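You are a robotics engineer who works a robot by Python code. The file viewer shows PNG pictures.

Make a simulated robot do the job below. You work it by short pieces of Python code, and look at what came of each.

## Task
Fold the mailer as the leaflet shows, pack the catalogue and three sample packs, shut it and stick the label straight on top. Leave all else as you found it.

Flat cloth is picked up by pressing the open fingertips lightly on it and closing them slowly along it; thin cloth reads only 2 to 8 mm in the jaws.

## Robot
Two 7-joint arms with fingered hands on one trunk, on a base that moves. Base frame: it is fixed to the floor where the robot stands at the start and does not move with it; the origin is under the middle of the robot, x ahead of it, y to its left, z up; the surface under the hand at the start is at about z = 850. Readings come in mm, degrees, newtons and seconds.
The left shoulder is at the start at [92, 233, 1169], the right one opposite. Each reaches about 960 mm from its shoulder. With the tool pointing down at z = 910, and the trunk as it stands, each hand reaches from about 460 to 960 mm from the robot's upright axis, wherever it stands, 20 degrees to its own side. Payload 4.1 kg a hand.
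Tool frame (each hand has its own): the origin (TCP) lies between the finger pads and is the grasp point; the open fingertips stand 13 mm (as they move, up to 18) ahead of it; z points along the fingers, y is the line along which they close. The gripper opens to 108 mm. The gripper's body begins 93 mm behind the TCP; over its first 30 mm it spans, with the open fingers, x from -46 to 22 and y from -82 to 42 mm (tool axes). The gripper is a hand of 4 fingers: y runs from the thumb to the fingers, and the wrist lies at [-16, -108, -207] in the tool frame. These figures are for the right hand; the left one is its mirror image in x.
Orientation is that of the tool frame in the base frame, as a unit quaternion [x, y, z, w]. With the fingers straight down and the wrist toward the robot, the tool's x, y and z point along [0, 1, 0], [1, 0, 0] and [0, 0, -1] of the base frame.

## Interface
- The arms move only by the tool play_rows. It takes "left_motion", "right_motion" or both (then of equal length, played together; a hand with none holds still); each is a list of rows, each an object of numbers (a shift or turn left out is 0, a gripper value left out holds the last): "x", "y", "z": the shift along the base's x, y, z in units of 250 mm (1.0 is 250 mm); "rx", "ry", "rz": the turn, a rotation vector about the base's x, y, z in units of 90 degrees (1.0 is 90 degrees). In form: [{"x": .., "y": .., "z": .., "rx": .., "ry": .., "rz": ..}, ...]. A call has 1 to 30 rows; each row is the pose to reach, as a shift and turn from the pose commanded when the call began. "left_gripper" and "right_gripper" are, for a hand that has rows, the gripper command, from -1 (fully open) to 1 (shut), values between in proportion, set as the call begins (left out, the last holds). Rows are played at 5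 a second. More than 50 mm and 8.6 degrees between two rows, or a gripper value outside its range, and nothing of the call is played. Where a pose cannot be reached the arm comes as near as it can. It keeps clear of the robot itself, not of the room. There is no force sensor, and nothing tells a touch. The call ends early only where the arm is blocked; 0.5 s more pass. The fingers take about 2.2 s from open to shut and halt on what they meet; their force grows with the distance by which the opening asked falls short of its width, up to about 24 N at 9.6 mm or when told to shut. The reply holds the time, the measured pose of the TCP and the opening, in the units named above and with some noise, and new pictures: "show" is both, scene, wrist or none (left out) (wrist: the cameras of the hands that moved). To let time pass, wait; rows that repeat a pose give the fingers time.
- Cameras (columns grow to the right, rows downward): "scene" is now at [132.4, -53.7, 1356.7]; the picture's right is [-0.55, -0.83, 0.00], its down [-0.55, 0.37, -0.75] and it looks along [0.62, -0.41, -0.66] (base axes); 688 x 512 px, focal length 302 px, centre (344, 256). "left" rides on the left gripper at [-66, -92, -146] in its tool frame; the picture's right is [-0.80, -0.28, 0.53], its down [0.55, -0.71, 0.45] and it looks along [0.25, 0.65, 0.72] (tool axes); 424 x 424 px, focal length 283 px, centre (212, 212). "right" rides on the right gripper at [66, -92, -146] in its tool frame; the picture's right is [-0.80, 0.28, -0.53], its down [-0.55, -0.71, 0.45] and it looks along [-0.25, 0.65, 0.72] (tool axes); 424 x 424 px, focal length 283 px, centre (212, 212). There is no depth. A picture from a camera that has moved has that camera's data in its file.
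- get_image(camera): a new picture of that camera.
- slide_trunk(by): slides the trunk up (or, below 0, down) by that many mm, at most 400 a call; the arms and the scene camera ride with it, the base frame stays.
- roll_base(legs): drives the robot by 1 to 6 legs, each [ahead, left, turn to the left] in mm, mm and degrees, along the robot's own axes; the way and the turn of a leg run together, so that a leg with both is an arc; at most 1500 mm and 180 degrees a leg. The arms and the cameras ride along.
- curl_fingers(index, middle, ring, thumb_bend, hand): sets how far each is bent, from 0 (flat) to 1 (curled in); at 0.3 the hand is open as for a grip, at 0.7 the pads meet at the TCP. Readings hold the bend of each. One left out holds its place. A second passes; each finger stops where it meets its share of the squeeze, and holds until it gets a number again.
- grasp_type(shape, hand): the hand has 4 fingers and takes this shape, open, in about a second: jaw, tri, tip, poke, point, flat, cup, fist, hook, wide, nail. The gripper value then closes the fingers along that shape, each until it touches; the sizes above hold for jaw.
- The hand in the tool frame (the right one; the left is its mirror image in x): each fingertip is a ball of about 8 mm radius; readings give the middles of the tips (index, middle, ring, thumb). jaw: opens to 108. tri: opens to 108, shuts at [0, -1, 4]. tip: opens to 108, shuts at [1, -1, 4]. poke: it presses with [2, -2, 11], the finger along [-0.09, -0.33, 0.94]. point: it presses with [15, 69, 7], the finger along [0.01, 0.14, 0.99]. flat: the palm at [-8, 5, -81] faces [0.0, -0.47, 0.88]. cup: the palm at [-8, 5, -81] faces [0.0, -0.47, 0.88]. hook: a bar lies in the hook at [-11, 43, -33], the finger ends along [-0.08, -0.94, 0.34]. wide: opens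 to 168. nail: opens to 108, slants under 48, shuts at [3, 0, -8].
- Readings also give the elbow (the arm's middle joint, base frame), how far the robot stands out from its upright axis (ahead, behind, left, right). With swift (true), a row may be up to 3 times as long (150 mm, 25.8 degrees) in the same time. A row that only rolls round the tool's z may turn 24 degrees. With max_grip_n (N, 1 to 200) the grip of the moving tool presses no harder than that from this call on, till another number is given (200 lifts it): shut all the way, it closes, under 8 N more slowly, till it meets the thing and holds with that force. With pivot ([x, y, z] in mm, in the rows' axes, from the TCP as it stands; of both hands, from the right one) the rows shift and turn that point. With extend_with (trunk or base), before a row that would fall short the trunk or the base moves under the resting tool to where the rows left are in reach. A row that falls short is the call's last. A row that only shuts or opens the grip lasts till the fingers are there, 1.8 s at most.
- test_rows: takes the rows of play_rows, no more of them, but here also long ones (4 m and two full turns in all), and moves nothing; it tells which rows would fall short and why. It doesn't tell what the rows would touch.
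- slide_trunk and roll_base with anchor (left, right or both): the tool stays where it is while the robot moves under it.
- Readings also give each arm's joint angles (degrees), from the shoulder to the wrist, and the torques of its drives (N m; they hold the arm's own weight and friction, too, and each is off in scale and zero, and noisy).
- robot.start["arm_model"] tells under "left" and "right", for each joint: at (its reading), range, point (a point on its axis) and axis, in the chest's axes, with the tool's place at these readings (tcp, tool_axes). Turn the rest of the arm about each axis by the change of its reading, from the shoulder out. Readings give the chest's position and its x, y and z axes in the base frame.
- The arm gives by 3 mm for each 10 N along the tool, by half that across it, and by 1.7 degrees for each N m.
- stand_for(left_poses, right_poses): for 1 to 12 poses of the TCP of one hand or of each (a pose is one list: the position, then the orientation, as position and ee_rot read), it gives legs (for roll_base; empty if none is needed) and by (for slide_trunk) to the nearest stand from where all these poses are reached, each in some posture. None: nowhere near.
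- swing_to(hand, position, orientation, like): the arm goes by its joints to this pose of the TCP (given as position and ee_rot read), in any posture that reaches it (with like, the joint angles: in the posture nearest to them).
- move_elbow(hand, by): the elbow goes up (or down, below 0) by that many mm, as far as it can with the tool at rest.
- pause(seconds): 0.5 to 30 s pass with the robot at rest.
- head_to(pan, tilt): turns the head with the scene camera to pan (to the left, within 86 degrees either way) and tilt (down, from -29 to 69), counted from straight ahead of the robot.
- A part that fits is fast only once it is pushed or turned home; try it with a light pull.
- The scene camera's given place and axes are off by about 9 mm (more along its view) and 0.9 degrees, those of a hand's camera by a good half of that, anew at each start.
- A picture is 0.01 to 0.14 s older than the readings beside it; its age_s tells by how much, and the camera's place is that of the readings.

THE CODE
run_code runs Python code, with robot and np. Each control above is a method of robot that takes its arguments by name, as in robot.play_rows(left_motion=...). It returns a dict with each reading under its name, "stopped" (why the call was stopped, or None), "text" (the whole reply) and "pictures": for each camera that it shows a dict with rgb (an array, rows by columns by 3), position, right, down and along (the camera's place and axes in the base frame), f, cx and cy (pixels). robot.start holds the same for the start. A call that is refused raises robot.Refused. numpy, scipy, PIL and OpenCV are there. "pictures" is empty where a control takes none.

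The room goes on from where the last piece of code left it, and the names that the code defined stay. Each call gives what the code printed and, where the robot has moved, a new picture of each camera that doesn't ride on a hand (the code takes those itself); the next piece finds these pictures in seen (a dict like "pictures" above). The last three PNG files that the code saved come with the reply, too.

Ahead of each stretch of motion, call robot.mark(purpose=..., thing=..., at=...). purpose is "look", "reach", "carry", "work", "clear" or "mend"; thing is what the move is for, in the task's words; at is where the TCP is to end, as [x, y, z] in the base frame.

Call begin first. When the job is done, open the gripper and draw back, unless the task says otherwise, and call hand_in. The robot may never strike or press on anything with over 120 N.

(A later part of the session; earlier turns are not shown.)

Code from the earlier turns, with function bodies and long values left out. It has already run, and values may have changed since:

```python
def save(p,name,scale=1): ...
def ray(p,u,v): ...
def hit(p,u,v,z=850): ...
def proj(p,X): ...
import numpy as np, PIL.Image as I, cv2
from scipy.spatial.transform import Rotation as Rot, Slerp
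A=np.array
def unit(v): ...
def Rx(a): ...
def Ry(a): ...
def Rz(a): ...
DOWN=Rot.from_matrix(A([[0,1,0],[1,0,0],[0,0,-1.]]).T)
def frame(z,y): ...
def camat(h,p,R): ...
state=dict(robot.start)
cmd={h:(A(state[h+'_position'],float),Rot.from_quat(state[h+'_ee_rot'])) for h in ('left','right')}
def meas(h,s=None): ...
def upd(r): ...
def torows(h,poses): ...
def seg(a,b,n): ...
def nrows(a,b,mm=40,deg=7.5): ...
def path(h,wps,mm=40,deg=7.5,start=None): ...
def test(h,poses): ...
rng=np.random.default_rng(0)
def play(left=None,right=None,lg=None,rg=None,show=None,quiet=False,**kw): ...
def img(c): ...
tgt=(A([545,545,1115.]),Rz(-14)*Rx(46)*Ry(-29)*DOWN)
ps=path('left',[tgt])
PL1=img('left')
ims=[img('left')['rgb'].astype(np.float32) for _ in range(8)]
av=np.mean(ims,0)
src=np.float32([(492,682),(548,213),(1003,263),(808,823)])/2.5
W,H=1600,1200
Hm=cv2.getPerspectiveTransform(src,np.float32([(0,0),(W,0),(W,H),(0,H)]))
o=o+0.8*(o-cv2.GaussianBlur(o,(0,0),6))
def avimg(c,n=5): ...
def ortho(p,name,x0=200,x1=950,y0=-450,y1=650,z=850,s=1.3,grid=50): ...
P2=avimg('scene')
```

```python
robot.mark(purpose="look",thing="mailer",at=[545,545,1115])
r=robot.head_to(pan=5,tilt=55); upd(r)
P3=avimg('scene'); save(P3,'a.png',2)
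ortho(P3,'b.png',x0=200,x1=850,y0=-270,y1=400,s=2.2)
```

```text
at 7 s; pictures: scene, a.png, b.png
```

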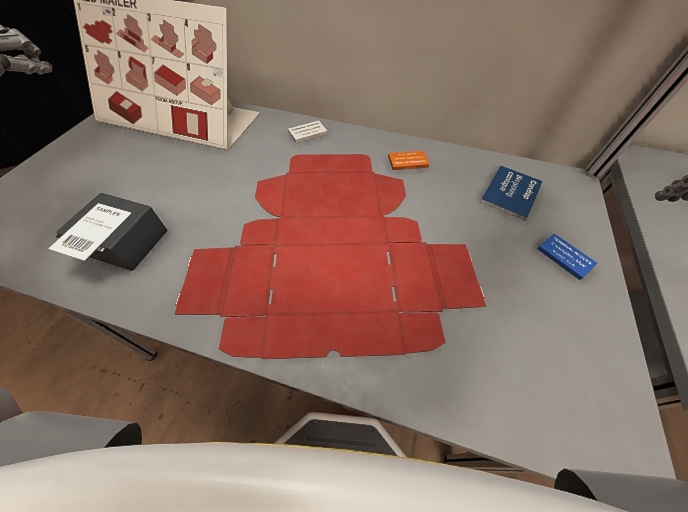

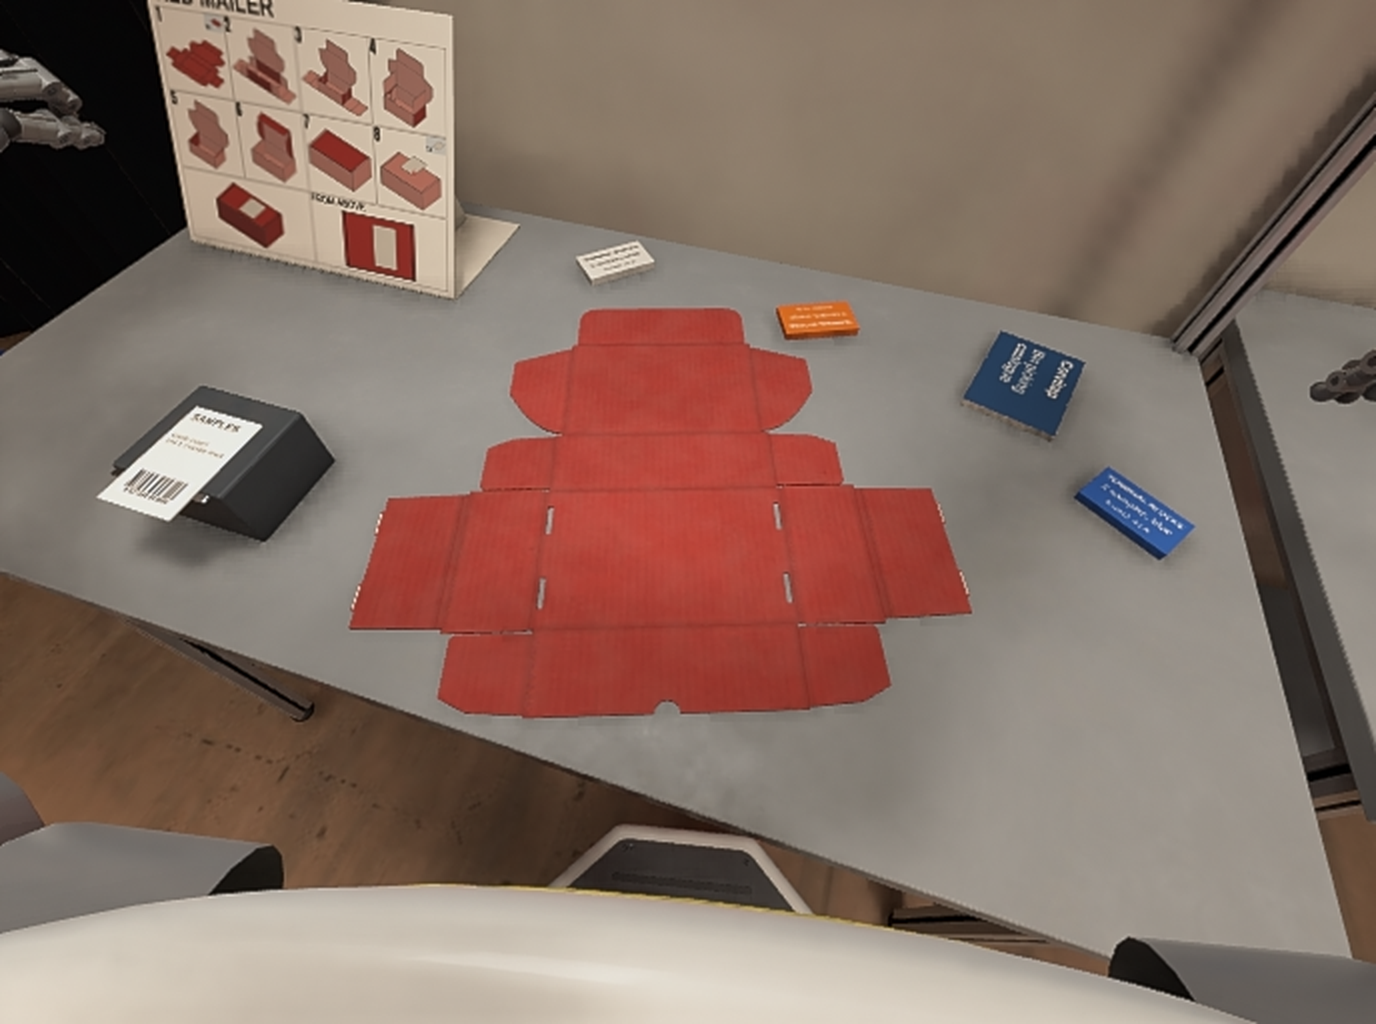

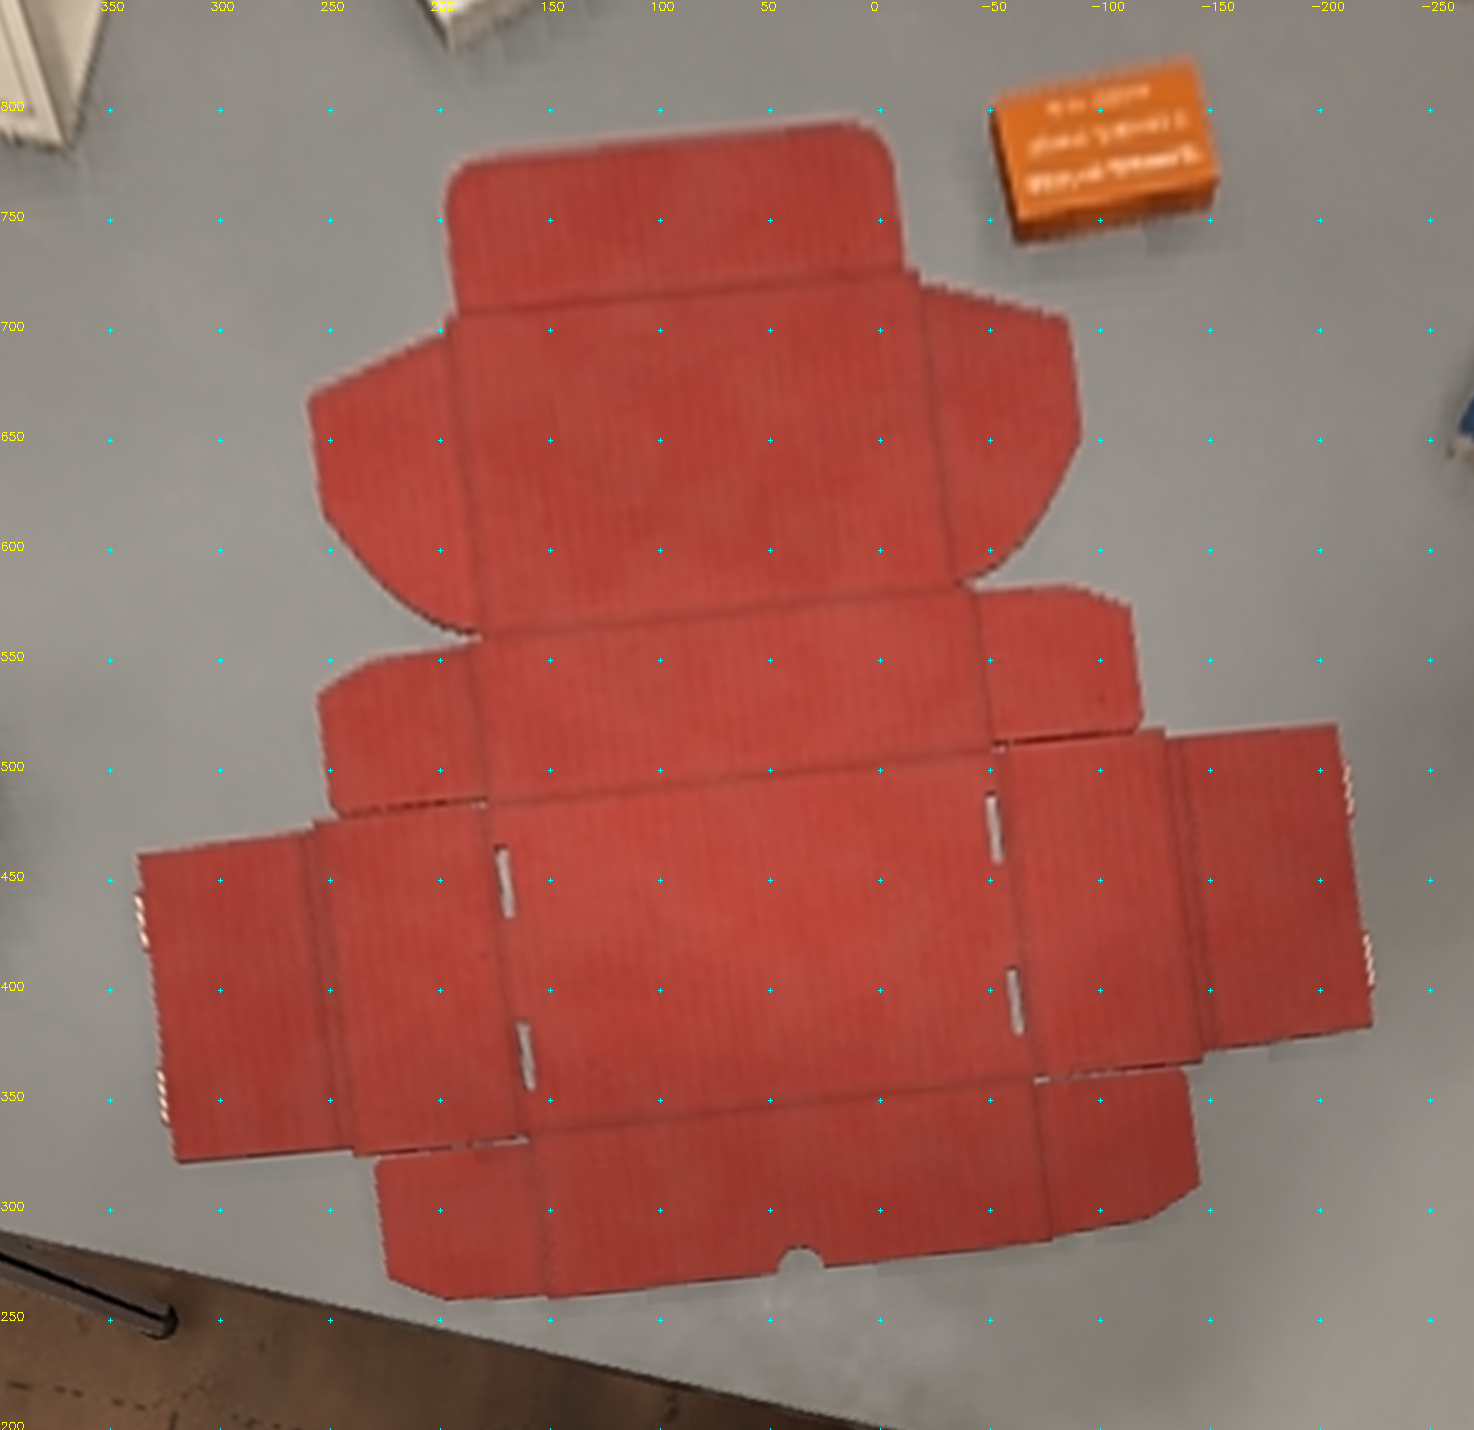

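```python
PR=avimg('right',6); PLh=avimg('left',6)
def crop(p,u0,v0,u1,v1,s,name=None,gam=1.0):
    a=np.asarray(p['rgb'],np.float32)[v0:v1,u0:u1]; a=255*(np.clip(a,0,255)/255)**gam
    o=cv2.resize(a,None,fx=s,fy=s,interpolation=cv2.INTER_CUBIC); o=np.clip(o,0,255).astype('uint8')
    if name: I.fromarray(o).save(name)
    return o
a=crop(PR,160,280,280,420,6,gam=0.6); b=crop(PR,200,130,320,270,6,gam=0.6)
I.fromarray(np.hstack([a,b])).save('a.png')
a=crop(PLh,150,280,270,420,6,gam=0.6); b=crop(PLh,110,130,230,270,6,gam=0.6)
I.fromarray(np.hstack([a,b])).save('b.png')
for h,p in (('right',PR),('left',PLh)):
    pp,RR=meas(h); print(h,proj(p,pp+RR.apply(A(state[h+'_fingertips']))).round(1))
crop(P3,160,220,500,370,4.5,'c.png')
```

```text
right [[223.3 200.2]
 [242.  212. ]
 [261.3 220.6]
 [188.5 378.3]]
left [[201.1 200. ]
 [183.5 212.1]
 [161.4 222.3]
 [236.1 375.9]]
at 7 s; pictures: a.png, b.png, c.png
```

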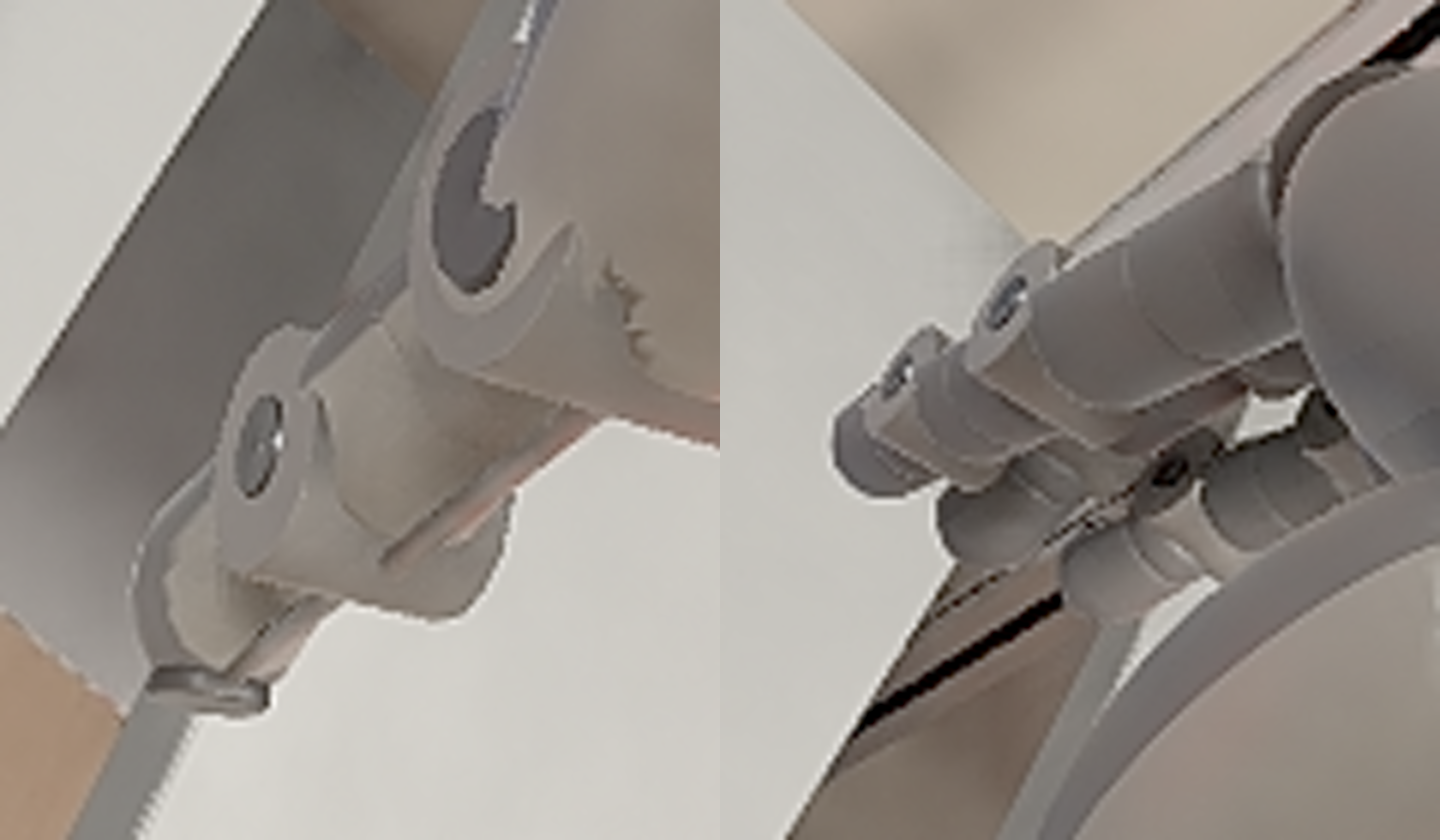

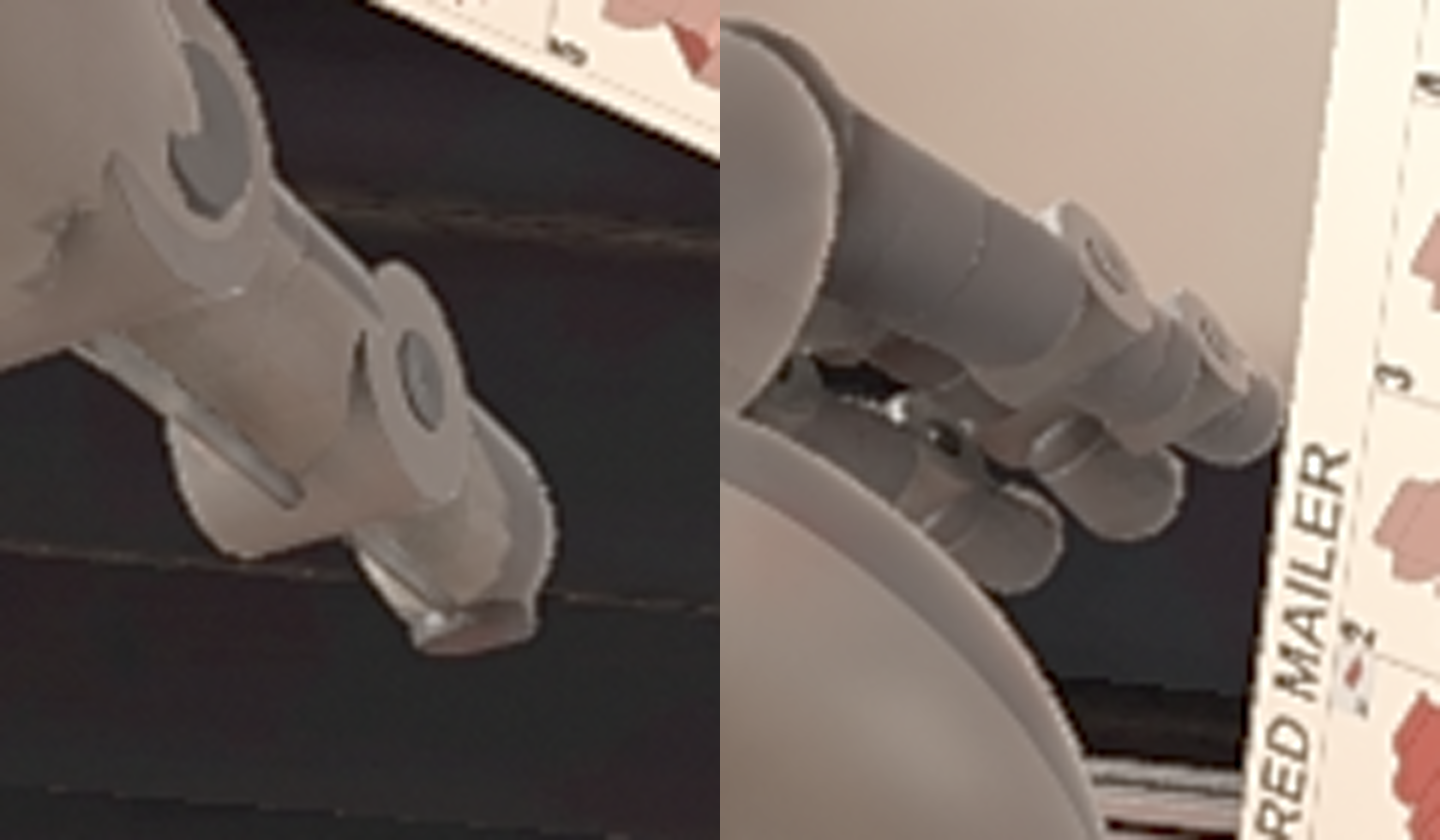

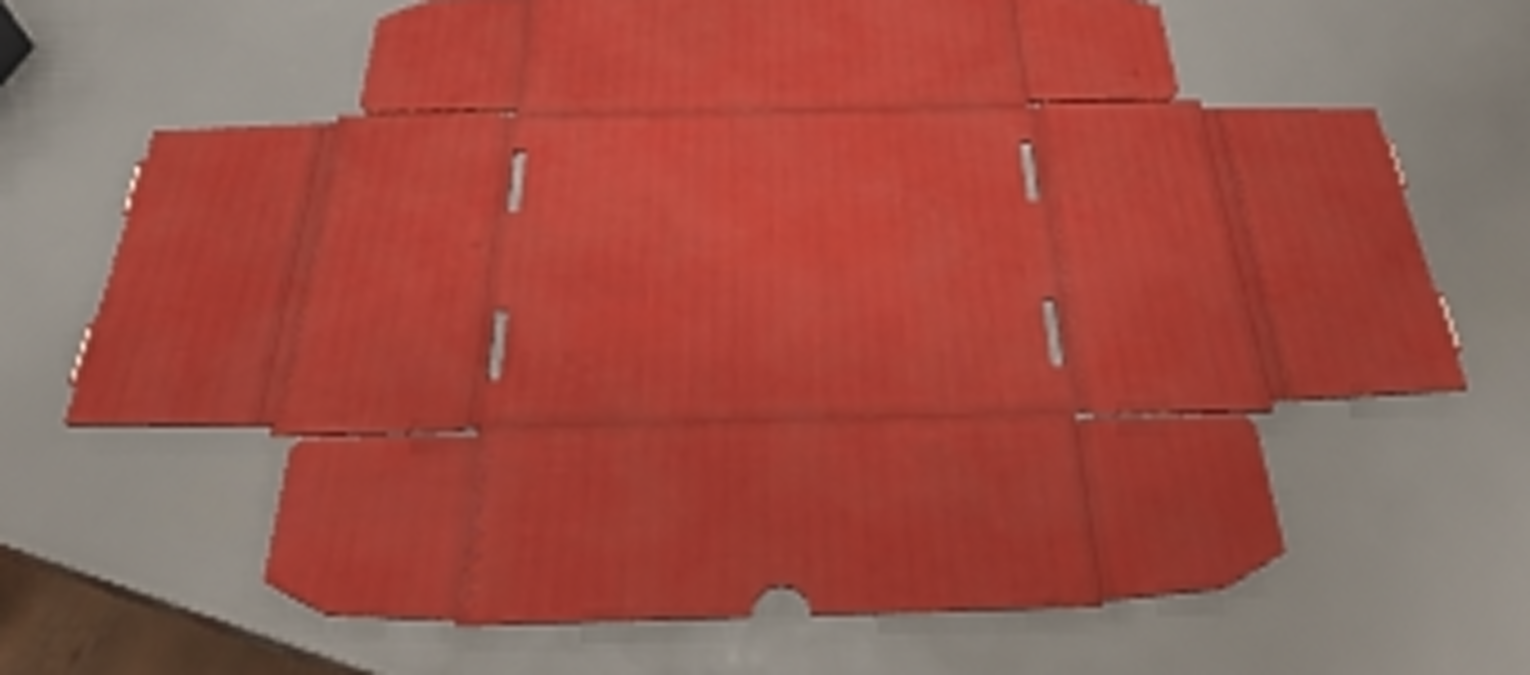

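```python
from scipy.optimize import least_squares
AM=robot.start['arm_model']
def rod(ax,a):
    K=A([[0,-ax[2],ax[1]],[ax[2],0,-ax[0]],[-ax[1],ax[0],0]]); return np.eye(3)+np.sin(a)*K+(1-np.cos(a))*K@K
def fk(h,q,full=False):
    m=AM[h]; Rm=np.eye(3); t=np.zeros(3); pts=[]; axs=[]
    for i in range(7):
        ax=unit(m['axis'][i]); p=A(m['point'][i]); pts.append(Rm@p+t); axs.append(Rm@ax)
        Ri=rod(ax,np.radians(q[i]-m['at'][i])); t=Rm@(p-Ri@p)+t; Rm=Rm@Ri
    P=Rm@A(m['tcp'])+t; Rt=Rm@A(m['tool_axes']).T
    return (P,Rt,A(pts),A(axs)) if full else (P,Rt)
def chest(s=None):
    s=s or state; return A(s['chest position']),A(s['chest axes']).T
for h in ('left','right'):
    c,C=chest(); P,Rt,pts,axs=fk(h,state[h+'_joint angles'],True); print(h,(c+C@P).round(1),state[h+'_position'],(c+pts@C.T).round())
    print(' in tool',((pts-P)@Rt).round()[4:], (axs@Rt).round(2)[4:])
def ik(h,p,R,q0,ch=None,it=60):
    c,C=ch or chest(); pt=C.T@(A(p)-c); Rt=C.T@R.as_matrix(); q=A(q0,float); rg=A(AM[h]['range'])
    for k in range(it):
        P,Rm,pts,axs=fk(h,q,True)
        er=np.r_[pt-P,200*Rot.from_matrix(Rt@Rm.T).as_rotvec()]
        if np.linalg.norm(er)<0.3: break
        J=np.vstack([np.cross(axs,P-pts).T,200*axs.T])
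        w=np.ones(7)
        for _ in range(2):
            Jw=J*w; dq=w*(Jw.T@np.linalg.solve(Jw@Jw.T+100*np.eye(6),er))
            w=np.where(((q<=rg[:,0]+3.01)&(dq<0))|((q>=rg[:,1]-3.01)&(dq>0)),0,w)
        dq=np.degrees(dq); dq*=min(1,15/np.abs(dq).max())
        q=np.clip(q+dq,rg[:,0]+3,rg[:,1]-3)
    return q,np.linalg.norm(er)
# blank points from the ortho picture (px)
def o2w(px,py,x1=850,y1=400,s=2.2): return A([x1-py/s,y1-px/s])
pts=dict(bl=(487,804),br=(994,750),fl=(527,1133),fr=(1034,1079),fwl=(549,1298),fwr=(1053,1240),sLb=(138,855),sLf=(176,1162),sRb=(1338,723),sRf=(1373,1026),
 oLb=(314,821),oLf=(355,1157),oRb=(1164,728),oRf=(1204,1062),lidhl=(484,637),lidhr=(958,584),lidtl=(447,318),lidtr=(918,270),eFL1=(374,1160),eFL2=(387,1277),eFL3=(444,1299),eFR1=(1185,1068),eFR2=(1200,1186),eFR3=(1150,1218),
 eBL1=(334,812),eBL2=(317,694),eBL3=(372,660),eBR1=(1143,724),eBR2=(1130,605),eBR3=(1072,584),wL1=(307,400),wL2=(324,516),wR1=(1068,317),wR2=(1082,436),tk=(650,139),notch=(801,1247),
 s1a=(502,845),s1b=(509,917),s2a=(522,1021),s2b=(530,1090),s3a=(991,792),s3b=(998,862),s4a=(1012,967),s4b=(1019,1034))
W={k:o2w(*v) for k,v in pts.items()}
c0=(W['sLb']+W['sLf']+W['sRb']+W['sRf'])/4; vv=unit(W['sLb']+W['sLf']-W['sRb']-W['sRf']); uu=A([vv[1],-vv[0]]); print(c0,np.degrees(np.arctan2(uu[1],uu[0])))
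for k in W: print(k,round((W[k]-c0)@uu,1),round((W[k]-c0)@vv,1),end=' | ')
```

```text
left [ 541.2  546.8 1118.5] [545.5, 544.8, 1115.8] [[  68.  168. 1151.]
 [  88.  233. 1179.]
 [  54.  341. 1199.]
 [   5.  604. 1238.]
 [ 112.  595. 1212.]
 [ 332.  516. 1218.]
 [ 384.  519. 1203.]]
 in tool [[  28. -321. -302.]
 [  16. -108. -207.]
 [  16.  -75. -163.]] [[ 0.27 -0.8  -0.54]
 [-0.75 -0.53  0.4 ]
 [-0.   -0.6  -0.8 ]]
right [ 451.2 -470.4 1036. ] [454.9, -472.0, 1033.4] [[  68. -163. 1152.]
 [  69. -237. 1152.]
 [  64. -302. 1246.]
 [  77. -472. 1455.]
 [ 156. -499. 1383.]
 [ 343. -487. 1243.]
 [ 376. -487. 1199.]]
 in tool [[ -28. -295. -348.]
 [ -16. -108. -207.]
 [ -16.  -75. -163.]] [[-0.01  0.6   0.8 ]
 [ 0.23  0.78 -0.59]
 [-0.    0.6   0.8 ]]
[422.04545455  56.25      ] 6.379541434915589
bl 75.7 114.7 | br 74.5 -117.1 | fl -74.9 113.2 | fr -76.1 -118.5 | fwl -150.6 111.6 | fwr -149.8 -119.0 | sLb 70.3 274.9 | sLf -70.3 273.3 | sRb 69.3 -273.8 | sRf -69.3 -274.3 | oLb 76.8 193.7 | oLf -77.1 192.1 | oRb 75.9 -195.0 | oRf -77.0 -196.2 | lidhl 151.3 107.6 | lidhr 151.3 -109.2 | lidtl 297.3 108.2 | lidtr 295.2 -107.0 | eFL1 -79.4 183.7 | eFL2 -132.9 183.7 | eFL3 -145.7 159.1 | eFR1 -78.8 -187.3 | eFR2 -132.9 -188.1 | eFR3 -144.8 -163.9 | eBL1 79.8 184.2 | eBL2 134.0 185.9 | eBL3 146.6 159.4 | eBR1 78.7 -185.7 | eBR2 133.1 -185.8 | eBR3 145.5 -160.7 | wL1 267.3 175.6 | wL2 214.0 173.8 | wR1 266.4 -172.4 | wR2 211.9 -172.7 | tk 367.9 7.5 | notch -140.3 -4.8 | s1a 56.4 110.0 | s1b 23.6 110.5 | s2a -24.1 109.8 | s2b -55.7 109.7 | s3a 55.7 -113.6 | s3b 23.7 -113.2 | s4a -24.4 -114.2 | s4b -55.1 -114.0 |
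at 7 s; pictures: none, as the robot has not moved
```

```python
def ori(yaw,tilt=0,roll=0): return Rz(yaw)*Ry(-tilt)*Rx(roll)*DOWN
keys={'frontlow':((-150,-40,10),ori(0,25)),'fronthi':((-50,-40,70),ori(0,0)),'frontyaw':((-150,-40,10),ori(30,25)),
'sidelow':((0,-275,10),ori(90,25)),'sidemid':((0,-130,150),ori(90,20)),'sidein':((0,-110,30),ori(90,0)),
'hold':((0,0,10),ori(60,10)),'hold0':((0,-50,10),ori(0,0)),'backear':((130,-186,10),ori(90,25)),'backear2':((150,-160,10),ori(150,25)),
'lidside':((75,-110,160),ori(90,50)),'lidtop':((60,-50,290),ori(45,40)),'far':((370,-20,10),ori(180,25)),'farfing':((370,-20,10),ori(0,-20)),'farfing2':((150,-160,10),ori(0,-25))}
rg=A(AM['right']['range']); seeds=[A(AM['right']['at'])]+[rng.uniform(rg[:,0],rg[:,1]) for _ in range(7)]
import time; t0=time.time()
for D in (425,520,600,680):
  for T in (-100,0,120):
    ch=(A([4,0,1148.+T]),np.eye(3)); out=[]
    for k,(p,Rr) in keys.items():
        bestm=-1
        for s in seeds[:5]:
            q,er=ik('right',A(p)+[D,0,850],Rr,s,ch,40)
            if er<2: bestm=max(bestm,np.min(np.minimum(q-rg[:,0],rg[:,1]-q)))
        out.append('%s:%d'%(k,bestm))
    print(D,T,' '.join(out))
print(time.time()-t0)
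```

```text
425 -100 frontlow:-1 fronthi:5 frontyaw:-1 sidelow:35 sidemid:8 sidein:3 hold:12 hold0:9 backear:3 backear2:-1 lidside:30 lidtop:13 far:-1 farfing:15 farfing2:38
425 0 frontlow:-1 fronthi:3 frontyaw:-1 sidelow:39 sidemid:7 sidein:4 hold:8 hold0:10 backear:3 backear2:-1 lidside:31 lidtop:6 far:-1 farfing:15 farfing2:39
425 120 frontlow:-1 fronthi:9 frontyaw:-1 sidelow:45 sidemid:9 sidein:3 hold:4 hold0:18 backear:10 backear2:-1 lidside:46 lidtop:3 far:-1 farfing:-1 farfing2:48
520 -100 frontlow:-1 fronthi:18 frontyaw:-1 sidelow:47 sidemid:6 sidein:3 hold:27 hold0:23 backear:3 backear2:-1 lidside:50 lidtop:27 far:-1 farfing:-1 farfing2:32
520 0 frontlow:4 fronthi:16 frontyaw:-1 sidelow:51 sidemid:5 sidein:3 hold:17 hold0:25 backear:3 backear2:-1 lidside:54 lidtop:6 far:-1 farfing:-1 farfing2:34
520 120 frontlow:4 fronthi:21 frontyaw:-1 sidelow:56 sidemid:3 sidein:4 hold:4 hold0:22 backear:3 backear2:-1 lidside:60 lidtop:5 far:-1 farfing:-1 farfing2:33
600 -100 frontlow:3 fronthi:31 frontyaw:-1 sidelow:3 sidemid:7 sidein:3 hold:3 hold0:38 backear:3 backear2:-1 lidside:8 lidtop:22 far:-1 farfing:-1 farfing2:17
600 0 frontlow:5 fronthi:29 frontyaw:-1 sidelow:3 sidemid:7 sidein:4 hold:24 hold0:39 backear:3 backear2:-1 lidside:4 lidtop:9 far:-1 farfing:-1 farfing2:17
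600 120 frontlow:3 fronthi:31 frontyaw:-1 sidelow:3 sidemid:3 sidein:7 hold:3 hold0:27 backear:3 backear2:-1 lidside:47 lidtop:3 far:-1 farfing:-1 farfing2:13
680 -100 frontlow:12 fronthi:45 frontyaw:9 sidelow:3 sidemid:7 sidein:3 hold:3 hold0:51 backear:-1 backear2:-1 lidside:5 lidtop:11 far:-1 farfing:-1 farfing2:4
680 0 frontlow:10 fronthi:44 frontyaw:5 sidelow:3 sidemid:9 sidein:3 hold:7 hold0:44 backear:-1 backear2:-1 lidside:3 lidtop:14 far:-1 farfing:-1 farfing2:-1
680 120 frontlow:3 fronthi:36 frontyaw:3 sidelow:3 sidemid:3 sidein:4 hold:14 hold0:35 backear:-1 backear2:-1 lidside:3 lidtop:3 far:-1 farfing:-1 farfing2:-1
32.744510889053345
at 7 s; pictures: none, as the robot has not moved
```

```python
def ikn(h,p,R,q0,ch=None,it=80):
    c,C=ch or chest(); pt=C.T@(A(p)-c); Rt=C.T@R.as_matrix(); q=A(q0,float); rg=A(AM[h]['range'])
    for k in range(it):
        P,Rm,pts,axs=fk(h,q,True)
        er=np.r_[pt-P,200*Rot.from_matrix(Rt@Rm.T).as_rotvec()]
        J=np.vstack([np.cross(axs,P-pts).T,200*axs.T]); Jp=J.T@np.linalg.inv(J@J.T+50*np.eye(6))
        g=np.exp(-(q-rg[:,0])/12)-np.exp(-(rg[:,1]-q)/12); g=g/(np.abs(g).max()+1e-3)
        dq=np.degrees(Jp@er)+(np.eye(7)-Jp@J)@g*(8 if k<it-12 else 0)
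        dq*=min(1,15/max(1e-9,np.abs(dq).max())); q=np.clip(q+dq,rg[:,0],rg[:,1])
    return q,np.linalg.norm(er),np.min(np.minimum(q-rg[:,0],rg[:,1]-q)),(c+pts@C.T)
seed=[A([60,90,-70,110,20,-20,90.])]
for D in (500,560,620):
  for T in (-80,0,100):
    ch=(A([4,0,1148.+T]),np.eye(3)); print(D,T)
    for k in ('frontlow','sidelow','sidein','hold','backear','lidside','farfing2'):
        p,Rr=keys[k]
        q,er,m,pts=ikn('right',A(p)+[D,0,850],Rr,seed[0],ch)
        print('   ',k,round(er),round(m),q.round().astype(int),pts[3].round())
```

```text
500 -80
    frontlow 13 0 [-10 -14 -68 144 -63 -95  17] [  25. -118.  706.]
    sidelow 0 45 [ 37  82 -53  99 -29  61  86] [ 213. -597. 1041.]
    sidein 0 35 [ 88  68 -94 109 -54  43 129] [ 356. -501. 1161.]
    hold 0 9 [  92   58 -106  135   26  -32   74] [ 400. -449. 1161.]
    backear 0 56 [ 63  64 -75  78 -24  59  86] [ 347. -517. 1041.]
    lidside 0 49 [ 49  61 -46  95 -21  52  97] [ 323. -524.  982.]
    farfing2 0 41 [ 94  55 -93 103  89 -68  68] [ 414. -424. 1173.]
500 0
    frontlow 0 4 [-14   2 -67 140 -60 -84  37] [ -12. -222.  773.]
    sidelow 0 50 [ 33  76 -56  94 -31  58  79] [ 217. -589. 1080.]
    sidein 0 37 [ 79  65 -94 107 -60  38 127] [ 368. -498. 1191.]
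    hold 0 15 [  81   54 -107  129   13  -32   77] [ 412. -445. 1171.]
    backear 0 58 [ 57  59 -76  74 -24  57  79] [ 348. -506. 1077.]
    lidside 0 51 [ 43  57 -48  93 -22  53  89] [ 310. -518. 1022.]
    farfing2 0 42 [ 84  52 -92 102  79 -66  70] [ 423. -425. 1192.]
500 100
    frontlow 0 16 [-15  15 -66 128 -60 -74  59] [ -23. -304.  881.]
    sidelow 0 59 [ 32  70 -66  85 -28  56  67] [ 231. -572. 1138.]
    sidein 0 44 [ 66  59 -89 100 -68  36 125] [ 371. -491. 1209.]
    hold 0 24 [  65   48 -103  120    5  -32   72] [ 398. -444. 1167.]
    backear 0 58 [ 52  52 -79  64 -21  57  69] [ 353. -479. 1124.]
    lidside 0 57 [ 40  55 -57  87 -16  53  74] [ 303. -509. 1095.]
    farfing2 0 48 [ 72  46 -89  96  69 -63  70] [ 424. -417. 1210.]
560 -80
    frontlow 0 2 [   3  -12  -57  142  -52 -100   20] [ 105. -134.  701.]
    sidelow 0 52 [ 52  77 -69  88 -23  63  82] [ 265. -575. 1055.]
    sidein 0 47 [ 84  63 -89  97 -51  49 124] [ 379. -482. 1138.]
    hold 0 18 [  90   57 -101  126   40  -28   61] [ 407. -442. 1151.]
    backear 0 50 [ 70  56 -83  62 -17  65  81] [ 389. -473. 1047.]
    lidside 0 60 [ 61  60 -61  84  -8  55  87] [ 359. -502. 1024.]
    farfing2 0 47 [ 93  48 -93  87  92 -68  58] [ 436. -387. 1160.]
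560 0
    frontlow 0 7 [ -4   2 -59 137 -50 -87  37] [  58. -221.  765.]
    sidelow 0 54 [ 47  72 -71  83 -24  61  74] [ 272. -566. 1094.]
    sidein 0 50 [ 75  60 -87  94 -57  46 122] [ 385. -480. 1163.]
    hold 0 23 [  80   52 -102  121   26  -27   65] [ 416. -439. 1164.]
    backear 0 51 [ 64  52 -85  57 -16  64  74] [ 392. -459. 1084.]
    lidside 0 59 [ 55  57 -64  81  -8  56  79] [ 354. -497. 1067.]
    farfing2 0 50 [ 85  45 -91  86  84 -65  60] [ 443. -387. 1182.]
560 100
    frontlow 0 19 [ -7  13 -61 125 -51 -75  57] [  36. -298.  871.]
    sidelow 0 55 [ 43  65 -75  74 -22  60  64] [ 283. -545. 1142.]
    sidein 0 55 [ 64  54 -83  88 -64  43 117] [ 384. -470. 1186.]
    hold 0 32 [ 64  47 -97 112  19 -27  59] [ 402. -434. 1162.]
    backear 0 43 [ 60  43 -92  45  -8  66  63] [ 399. -422. 1131.]
    lidside 0 57 [ 52  52 -70  75  -4  58  67] [ 353. -481. 1128.]
    farfing2 0 53 [ 74  40 -88  80  75 -62  60] [ 443. -376. 1204.]
620 -80
    frontlow 37 0 [  83   37 -106  144   13 -115  129] [ 459. -342. 1066.]
    sidelow 0 48 [ 62  71 -79  75 -18  67  78] [ 316. -544. 1060.]
    sidein 0 55 [ 84  57 -87  83 -48  55 117] [ 403. -454. 1123.]
    hold 0 28 [ 83  53 -88 116  59 -32  38] [ 417. -435. 1109.]
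    backear 0 38 [ 77  45 -97  40  -4  76  74] [ 434. -404. 1050.]
    lidside 0 52 [ 70  55 -73  68   1  63  81] [ 397. -463. 1051.]
    farfing2 0 45 [ 93  39 -91  67  96 -70  46] [ 458. -335. 1141.]
620 0
    frontlow 0 12 [  6   4 -53 132 -41 -89  41] [ 129. -238.  769.]
    sidelow 0 49 [ 56  66 -80  70 -18  66  71] [ 322. -533. 1097.]
    sidein 0 57 [ 75  54 -85  81 -53  52 115] [ 407. -452. 1148.]
    hold 0 32 [ 74  50 -90 112  47 -29  41] [ 419. -430. 1130.]
    backear 0 29 [  72   39 -105   31    4   77   66] [ 438. -378. 1084.]
    lidside 0 52 [ 65  52 -75  66   2  63  73] [ 396. -456. 1092.]
    farfing2 0 49 [ 85  36 -89  66  89 -66  47] [ 462. -334. 1165.]
620 100
    frontlow 0 24 [  2  13 -57 120 -44 -76  58] [ 100. -301.  871.]
    sidelow 0 49 [ 52  58 -84  59 -15  66  61] [ 334. -507. 1142.]
    sidein 0 63 [ 65  48 -82  74 -58  49 109] [ 404. -439. 1176.]
    hold 0 40 [ 60  43 -85 104  41 -28  34] [ 402. -419. 1135.]
    backear 63 0 [  72   28 -147   26   55   82   50] [ 432. -311. 1104.]
    lidside 0 48 [ 61  46 -81  58   5  67  63] [ 398. -433. 1146.]
    farfing2 0 53 [ 75  30 -86  57  82 -62  45] [ 460. -314. 1191.]
at 7 s; pictures: none, as the robot has not moved
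```

```python
for D in (560,600):
  for T in (0,80):
    ch=(A([4,0,1148.+T]),np.eye(3)); print(D,T)
    for yaw,tl in ((0,8),(20,8),(35,8),(50,8),(20,20),(35,20)):
        q,er,m,pts=ikn('right',A([-150,-90,10])+[D,0,850],ori(yaw,tl),A([70,70,-90,130,10,-60,100.]),ch)
        print('   ',yaw,tl,round(er),round(m),q.round().astype(int),pts[3].round())
```

```text
560 0
    0 8 74 0 [  59   44  -96  144    9 -114  114] [ 393. -427. 1024.]
    20 8 89 0 [ 59  55 -98 144   3 -89  97] [ 360. -488. 1061.]
    35 8 66 0 [  79   62 -120  144   -5  -64  102] [ 374. -492. 1172.]
    50 8 21 0 [  84   66 -124  144   -8  -44   96] [ 361. -503. 1205.]
    20 20 65 0 [ 41  52 -92 144 -19 -90  86] [ 301. -497.  974.]
    35 20 45 0 [  64   64 -115  144  -24  -66  101] [ 340. -521. 1108.]
560 80
    0 8 0 2 [  43   41  -94  142   -6 -106  103] [ 329. -437. 1016.]
    20 8 0 1 [  50   52 -103  143   -9  -83   97] [ 340. -483. 1087.]
    35 8 0 3 [  58   58 -110  141  -11  -64   93] [ 346. -503. 1143.]
    50 8 0 6 [  65   62 -115  138  -13  -45   88] [ 349. -512. 1185.]
    20 20 0 4 [ 36  51 -96 140 -29 -80  91] [ 276. -498. 1028.]
    35 20 0 6 [  46   60 -105  138  -31  -60   95] [ 297. -526. 1100.]
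600 0
    0 8 41 0 [  69   47 -101  144   15 -103  119] [ 411. -431. 1087.]
    20 8 41 0 [  69   57 -104  144    7  -80  102] [ 380. -481. 1115.]
    35 8 14 0 [  77   63 -113  144    2  -58   98] [ 370. -497. 1170.]
    50 8 0 3 [  82   67 -117  141    0  -39   89] [ 357. -508. 1197.]
    20 20 28 0 [ 54  56 -99 144 -14 -83  97] [ 344. -497. 1041.]
    35 20 0 0 [  65   65 -109  144  -19  -60  100] [ 339. -523. 1116.]
600 80
    0 8 0 5 [  51   44  -97  139    1 -100  109] [ 362. -441. 1063.]
    20 8 0 5 [  54   53 -101  139   -4  -77   97] [ 352. -483. 1110.]
    35 8 0 7 [  61   58 -107  137   -6  -58   93] [ 354. -501. 1158.]
    50 8 0 11 [  67   62 -112  133   -8  -39   87] [ 355. -508. 1195.]
    20 20 0 8 [ 40  53 -95 136 -23 -76  94] [ 298. -498. 1051.]
    35 20 0 10 [  49   60 -102  134  -26  -55   97] [ 311. -523. 1115.]
at 7 s; pictures: none, as the robot has not moved
```

```python
S3=dict(state); PR3=PR; PL3=PLh
robot.mark(purpose="reach",thing="mailer",at=[335,595,1235])
r=robot.roll_base(legs=[[-145,1,6.4]]); upd(r); print(r['stopped'],r['robot x, y, heading'])
r=robot.slide_trunk(by=120); upd(r)
r=robot.head_to(pan=0,tilt=52); upd(r); print(r['text'])
for h in cmd: cmd[h]=meas(h)
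P4=avimg('scene'); S4=dict(state); PR4=avimg('right',3); save(P4,'a.png',2); save(PR4,'r.png',2)
```

```text
None [-143.7, -7.7, 6.6]
t: 11.6
left_position: [333.6, 597.3, 1234.8]
left_ee_rot: [0.734, 0.516, 0.436, -0.075]
left_gripper_width: 107.3
left_shape: jaw
left_bend: [0.3, 0.3, 0.3, 0.3]
left_fingertips: [[-8.8, 61.1, 4.2], [9.2, 61.7, 4.5], [28.6, 62.2, -0.1], [6.9, -60.7, 2.3]]
left_joint angles: [111.7, 125.6, -126.7, 130.0, 7.9, -24.5, 41.1]
left_joint torques: [8.37, -6.33, 8.85, 3.54, -0.64, 0.05, -0.13]
left_elbow: [-210.8, 591.8, 1358.9]
right_position: [363.1, -422.8, 1153.6]
right_ee_rot: [0.665, 0.747, 0.0, -0.001]
right_gripper_width: 107.9
right_shape: jaw
right_bend: [0.3, 0.3, 0.3, 0.3]
right_fingertips: [[8.7, 60.8, 3.9], [-9.9, 62.2, 3.9], [-26.5, 62.4, -0.6], [-7.3, -61.6, 1.6]]
right_joint angles: [4.0, 145.2, -42.1, 132.2, 25.6, 0.8, 102.9]
right_joint torques: [6.1, 16.07, 4.8, -3.23, 0.27, -0.25, -0.04]
right_elbow: [-7.7, -469.7, 1574.7]
trunk travel left (down, up): [-777.0, 163.0]
robot x, y, heading: [-143.5, -7.7, 6.6]
stands out: [609.0, 289.0, 671.0, 568.0]
chest position: [-143.1, -6.9, 1270.4]
chest axes: [[0.9932, 0.1165, -0.0017], [-0.1165, 0.9932, -0.0004], [0.0016, 0.0006, 1.0]]
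head pan, tilt: [0.0, 51.9]
at 12 s; pictures: scene, a.png, r.png
```

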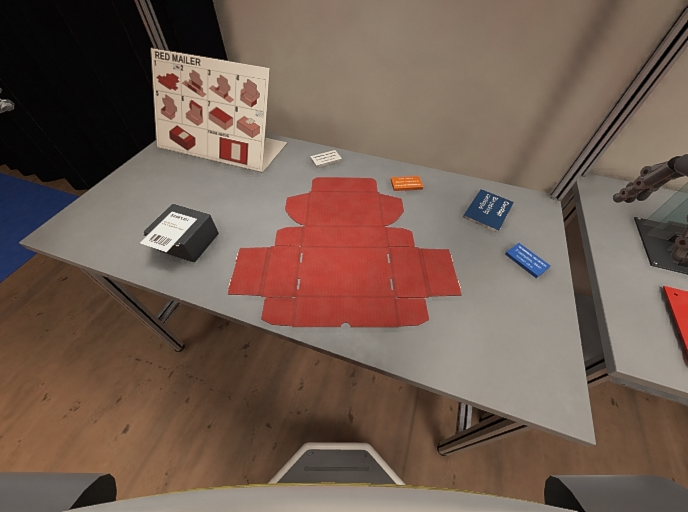

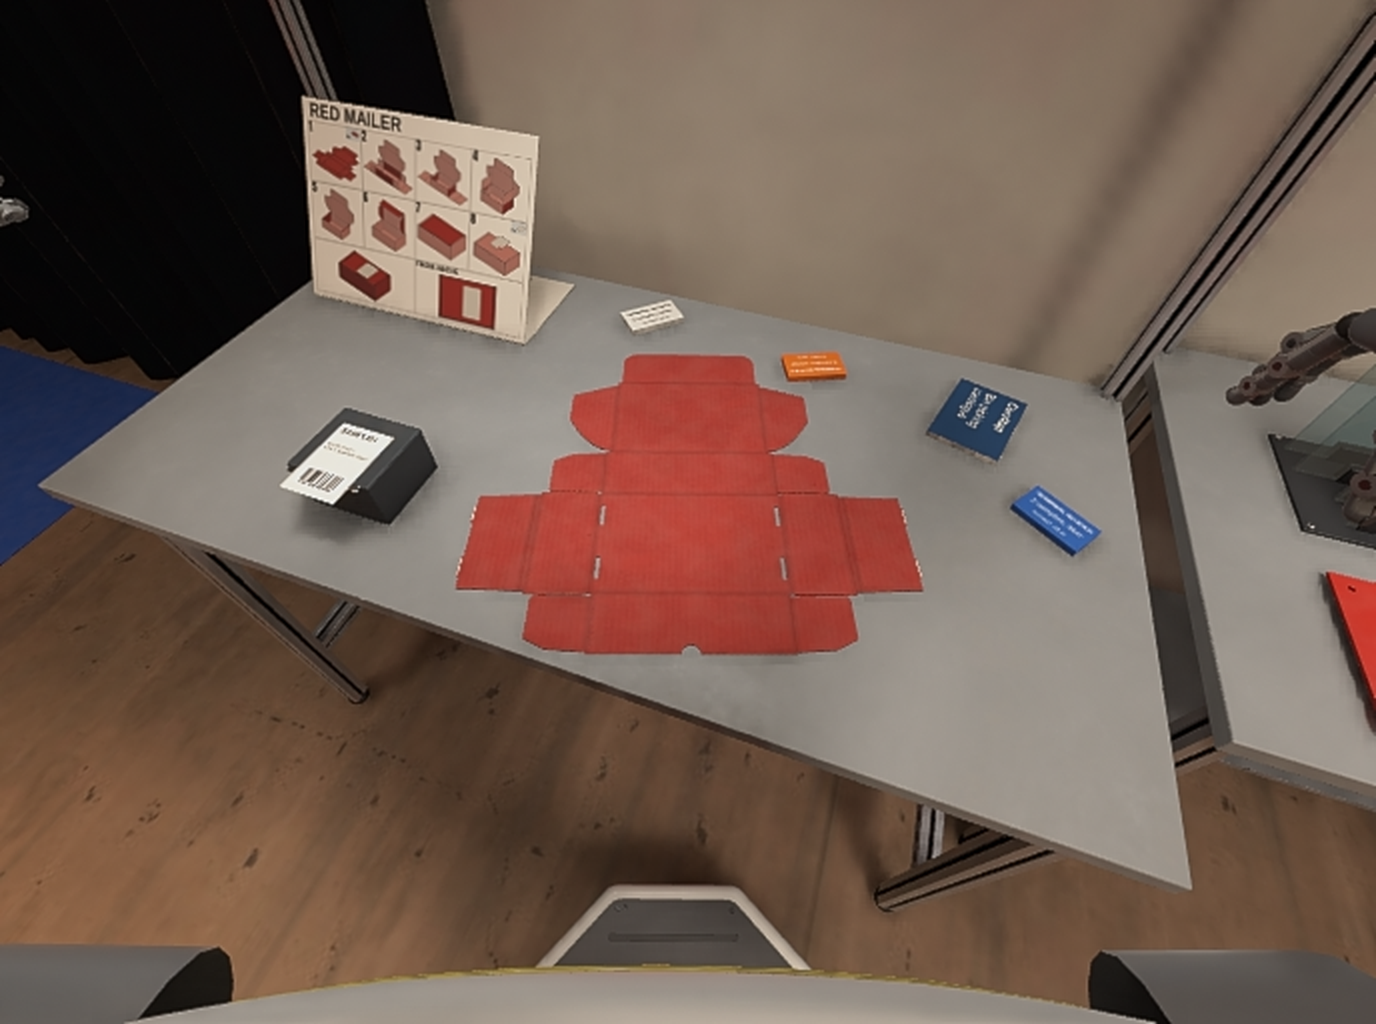

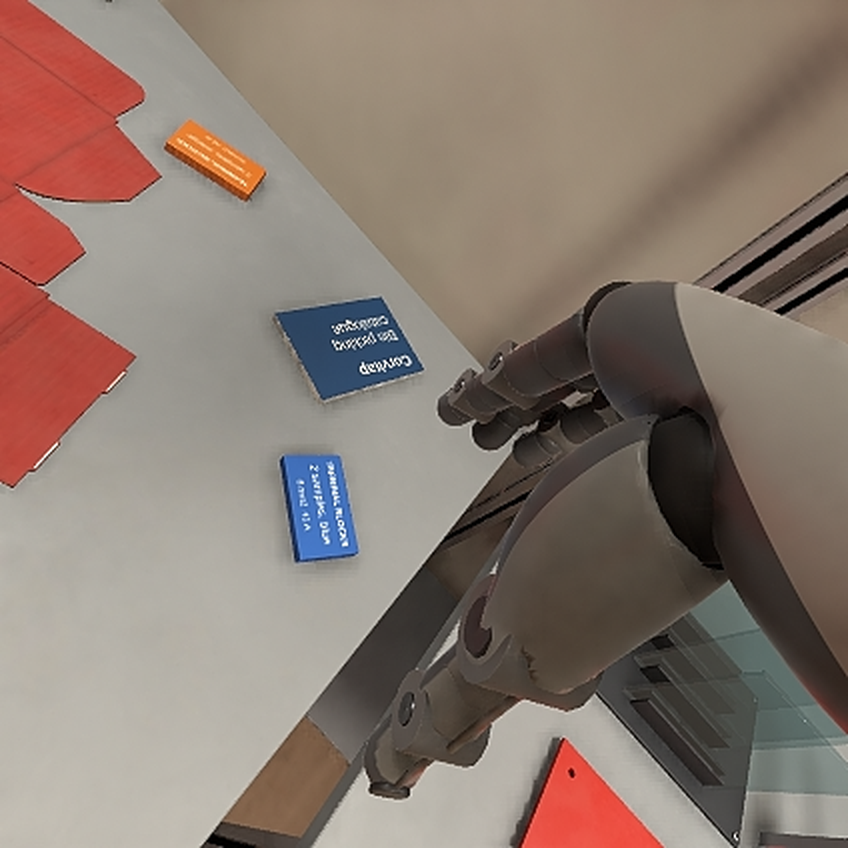

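```python
Bx=dict(o=A([422,56,850.]),yaw=6.4)
def B(u,v,w): return Bx['o']+Rz(Bx['yaw']).apply([u,v,w])
def toB(p): return Rz(-Bx['yaw']).apply(A(p,float)-Bx['o'])
def O(yaw,tilt=0,roll=0): return Rz(Bx['yaw'])*ori(yaw,tilt,roll)
def ease(a,b,n):
    s=Slerp([0,1],Rot.concatenate([a[1],b[1]])); t=np.arange(1,n+1)/n; t=0.6*t+0.4*(0.5-0.5*np.cos(np.pi*t))
    return [(A(a[0])+(A(b[0])-A(a[0]))*x,s(min(1,x))) for x in t]
def test2(left=None,right=None):
    a={}
    if left is not None: a['left_motion']=torows('left',left)
    if right is not None: a['right_motion']=torows('right',right)
    print(robot.test_rows(**a)['text'])
tl=(B(10,45,150),O(-70)); tr=(B(-175,-90,130),O(15,12))
n=max(nrows(cmd['left'],tl,38,6.8),nrows(cmd['right'],tr,38,6.8)); print(n)
pl=ease(cmd['left'],tl,n); pr=ease(cmd['right'],tr,n)
test2(pl,pr)
test2(pl+[(B(10,45,12),O(-70))],pr+[(B(-150,-90,8),O(15,12))])
```

```text
15
right hand would fall short: row 7, 8, 9, 10, 11, 12, 13, 14, 15 (row 7: joint 2, 4 at its end (1 is at the shoulder); short by 22.0 mm and 1.0 degrees; the last pose is in reach with the trunk moved by 100.0 mm; with extend_with the robot looks for a place from which the rows are in reach)
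left fingertips at the last pose, as now bent (base frame): [[444.0, 43.0, 998.0], [462.0, 51.0, 998.0], [478.0, 59.0, 1002.0], [404.0, 160.0, 1000.0]]
right fingertips at the last pose, as now bent (base frame): [[309.0, -23.0, 989.0], [317.0, -40.0, 989.0], [323.0, -58.0, 993.0], [204.0, -82.0, 966.0]]
right hand would fall short: row 7, 8, 9, 10, 11, 12, 13, 14, 15, 16 (row 7: joint 2, 4 at its end (1 is at the shoulder); short by 22.0 mm and 1.0 degrees; another posture of the arm reaches the last pose; with extend_with the robot looks for a place from which the rows are in reach)
left fingertips at the last pose, as now bent (base frame): [[444.0, 43.0, 860.0], [462.0, 51.0, 860.0], [478.0, 59.0, 864.0], [404.0, 160.0, 862.0]]
right fingertips at the last pose, as now bent (base frame): [[334.0, -20.0, 867.0], [342.0, -38.0, 867.0], [348.0, -55.0, 871.0], [229.0, -79.0, 844.0]]
at 12 s; pictures: scene
```

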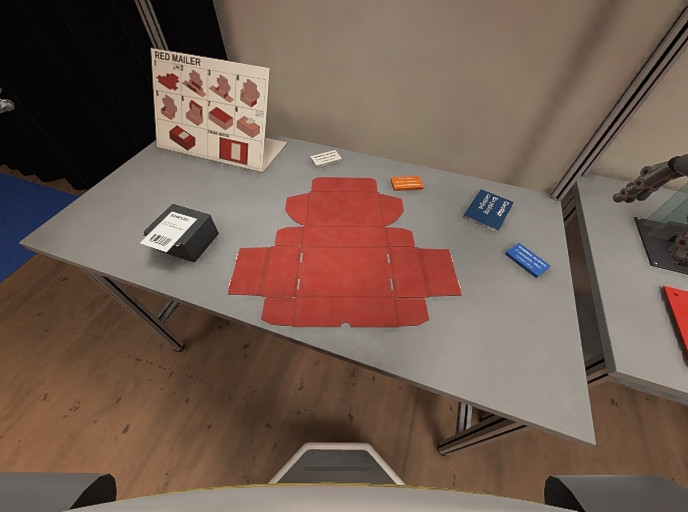

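```python
for (u,v,w,yaw,tl_) in ((-140,-85,70,15,12),(-150,-85,10,15,12),(-110,-85,70,15,12),(-140,-85,70,30,12),(-60,-85,70,15,0),(-140,-30,70,15,12),(-150,-30,10,15,12),(-140,-30,70,30,12)):
    q,er,m,pts=ikn('right',B(u,v,w),O(yaw,tl_),A([50,55,-100,135,-10,-70,95.]))
    print(u,v,w,yaw,tl_,round(er),round(m),q.round().astype(int),pts[3].round())
mid=(B(-40,-270,150),O(10,6)); tr=(B(-135,-50,75),O(20,12))
def spline(h,wps,n,start=None):
    from scipy.interpolate import CubicSpline
    from scipy.spatial.transform import RotationSpline
    w=[start or cmd[h]]+list(wps); d=[0]
    for a,b in zip(w[:-1],w[1:]): d.append(d[-1]+max(np.linalg.norm(A(a[0])-A(b[0])),5*np.degrees((a[1]*b[1].inv()).magnitude()),1e-3))
    d=A(d)/d[-1]; t=np.arange(1,n+1)/n; t=0.6*t+0.4*(0.5-0.5*np.cos(np.pi*t)); t=np.clip(t,0,1)
    cs=CubicSpline(d,A([x[0] for x in w],float),bc_type='natural'); rs=Slerp(d,Rot.concatenate([x[1] for x in w]))
    return [(cs(x),rs(x)) for x in t]
pr=spline('right',[mid,tr],15)
test2(pl,pr)
test2(None,pr+[(B(-150,-50,8),O(20,12))])
```

```text
-140 -85 70 15 12 0 1 [ 44  49 -93 143 -10 -89  93] [ 226. -444. 1091.]
-150 -85 10 15 12 0 9 [ 31  46 -88 135 -18 -82  87] [ 170. -450. 1035.]
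-110 -85 70 15 12 0 5 [ 47  50 -92 139  -6 -84  94] [ 241. -443. 1114.]
-140 -85 70 30 12 0 2 [  55   57 -104  142  -12  -68   94] [ 250. -468. 1171.]
-60 -85 70 15 0 0 11 [ 63  52 -94 133  20 -74  95] [ 290. -422. 1196.]
-140 -30 70 15 12 0 5 [ 40  37 -87 139  -9 -96  86] [ 224. -382. 1037.]
-150 -30 10 15 12 0 13 [ 24  33 -79 131 -19 -87  75] [ 136. -388.  969.]
-140 -30 70 30 12 0 4 [ 53  47 -99 140  -7 -77  91] [ 268. -414. 1126.]
every row is in reach
left fingertips at the last pose, as now bent (base frame): [[444.0, 43.0, 998.0], [462.0, 51.0, 998.0], [478.0, 59.0, 1002.0], [404.0, 160.0, 1000.0]]
right fingertips at the last pose, as now bent (base frame): [[342.0, 26.0, 934.0], [351.0, 9.0, 934.0], [358.0, -8.0, 938.0], [242.0, -42.0, 911.0]]
every row is in reach
right fingertips at the last pose, as now bent (base frame): [[327.0, 24.0, 867.0], [336.0, 7.0, 867.0], [343.0, -9.0, 871.0], [227.0, -44.0, 844.0]]
at 12 s; pictures: scene
```

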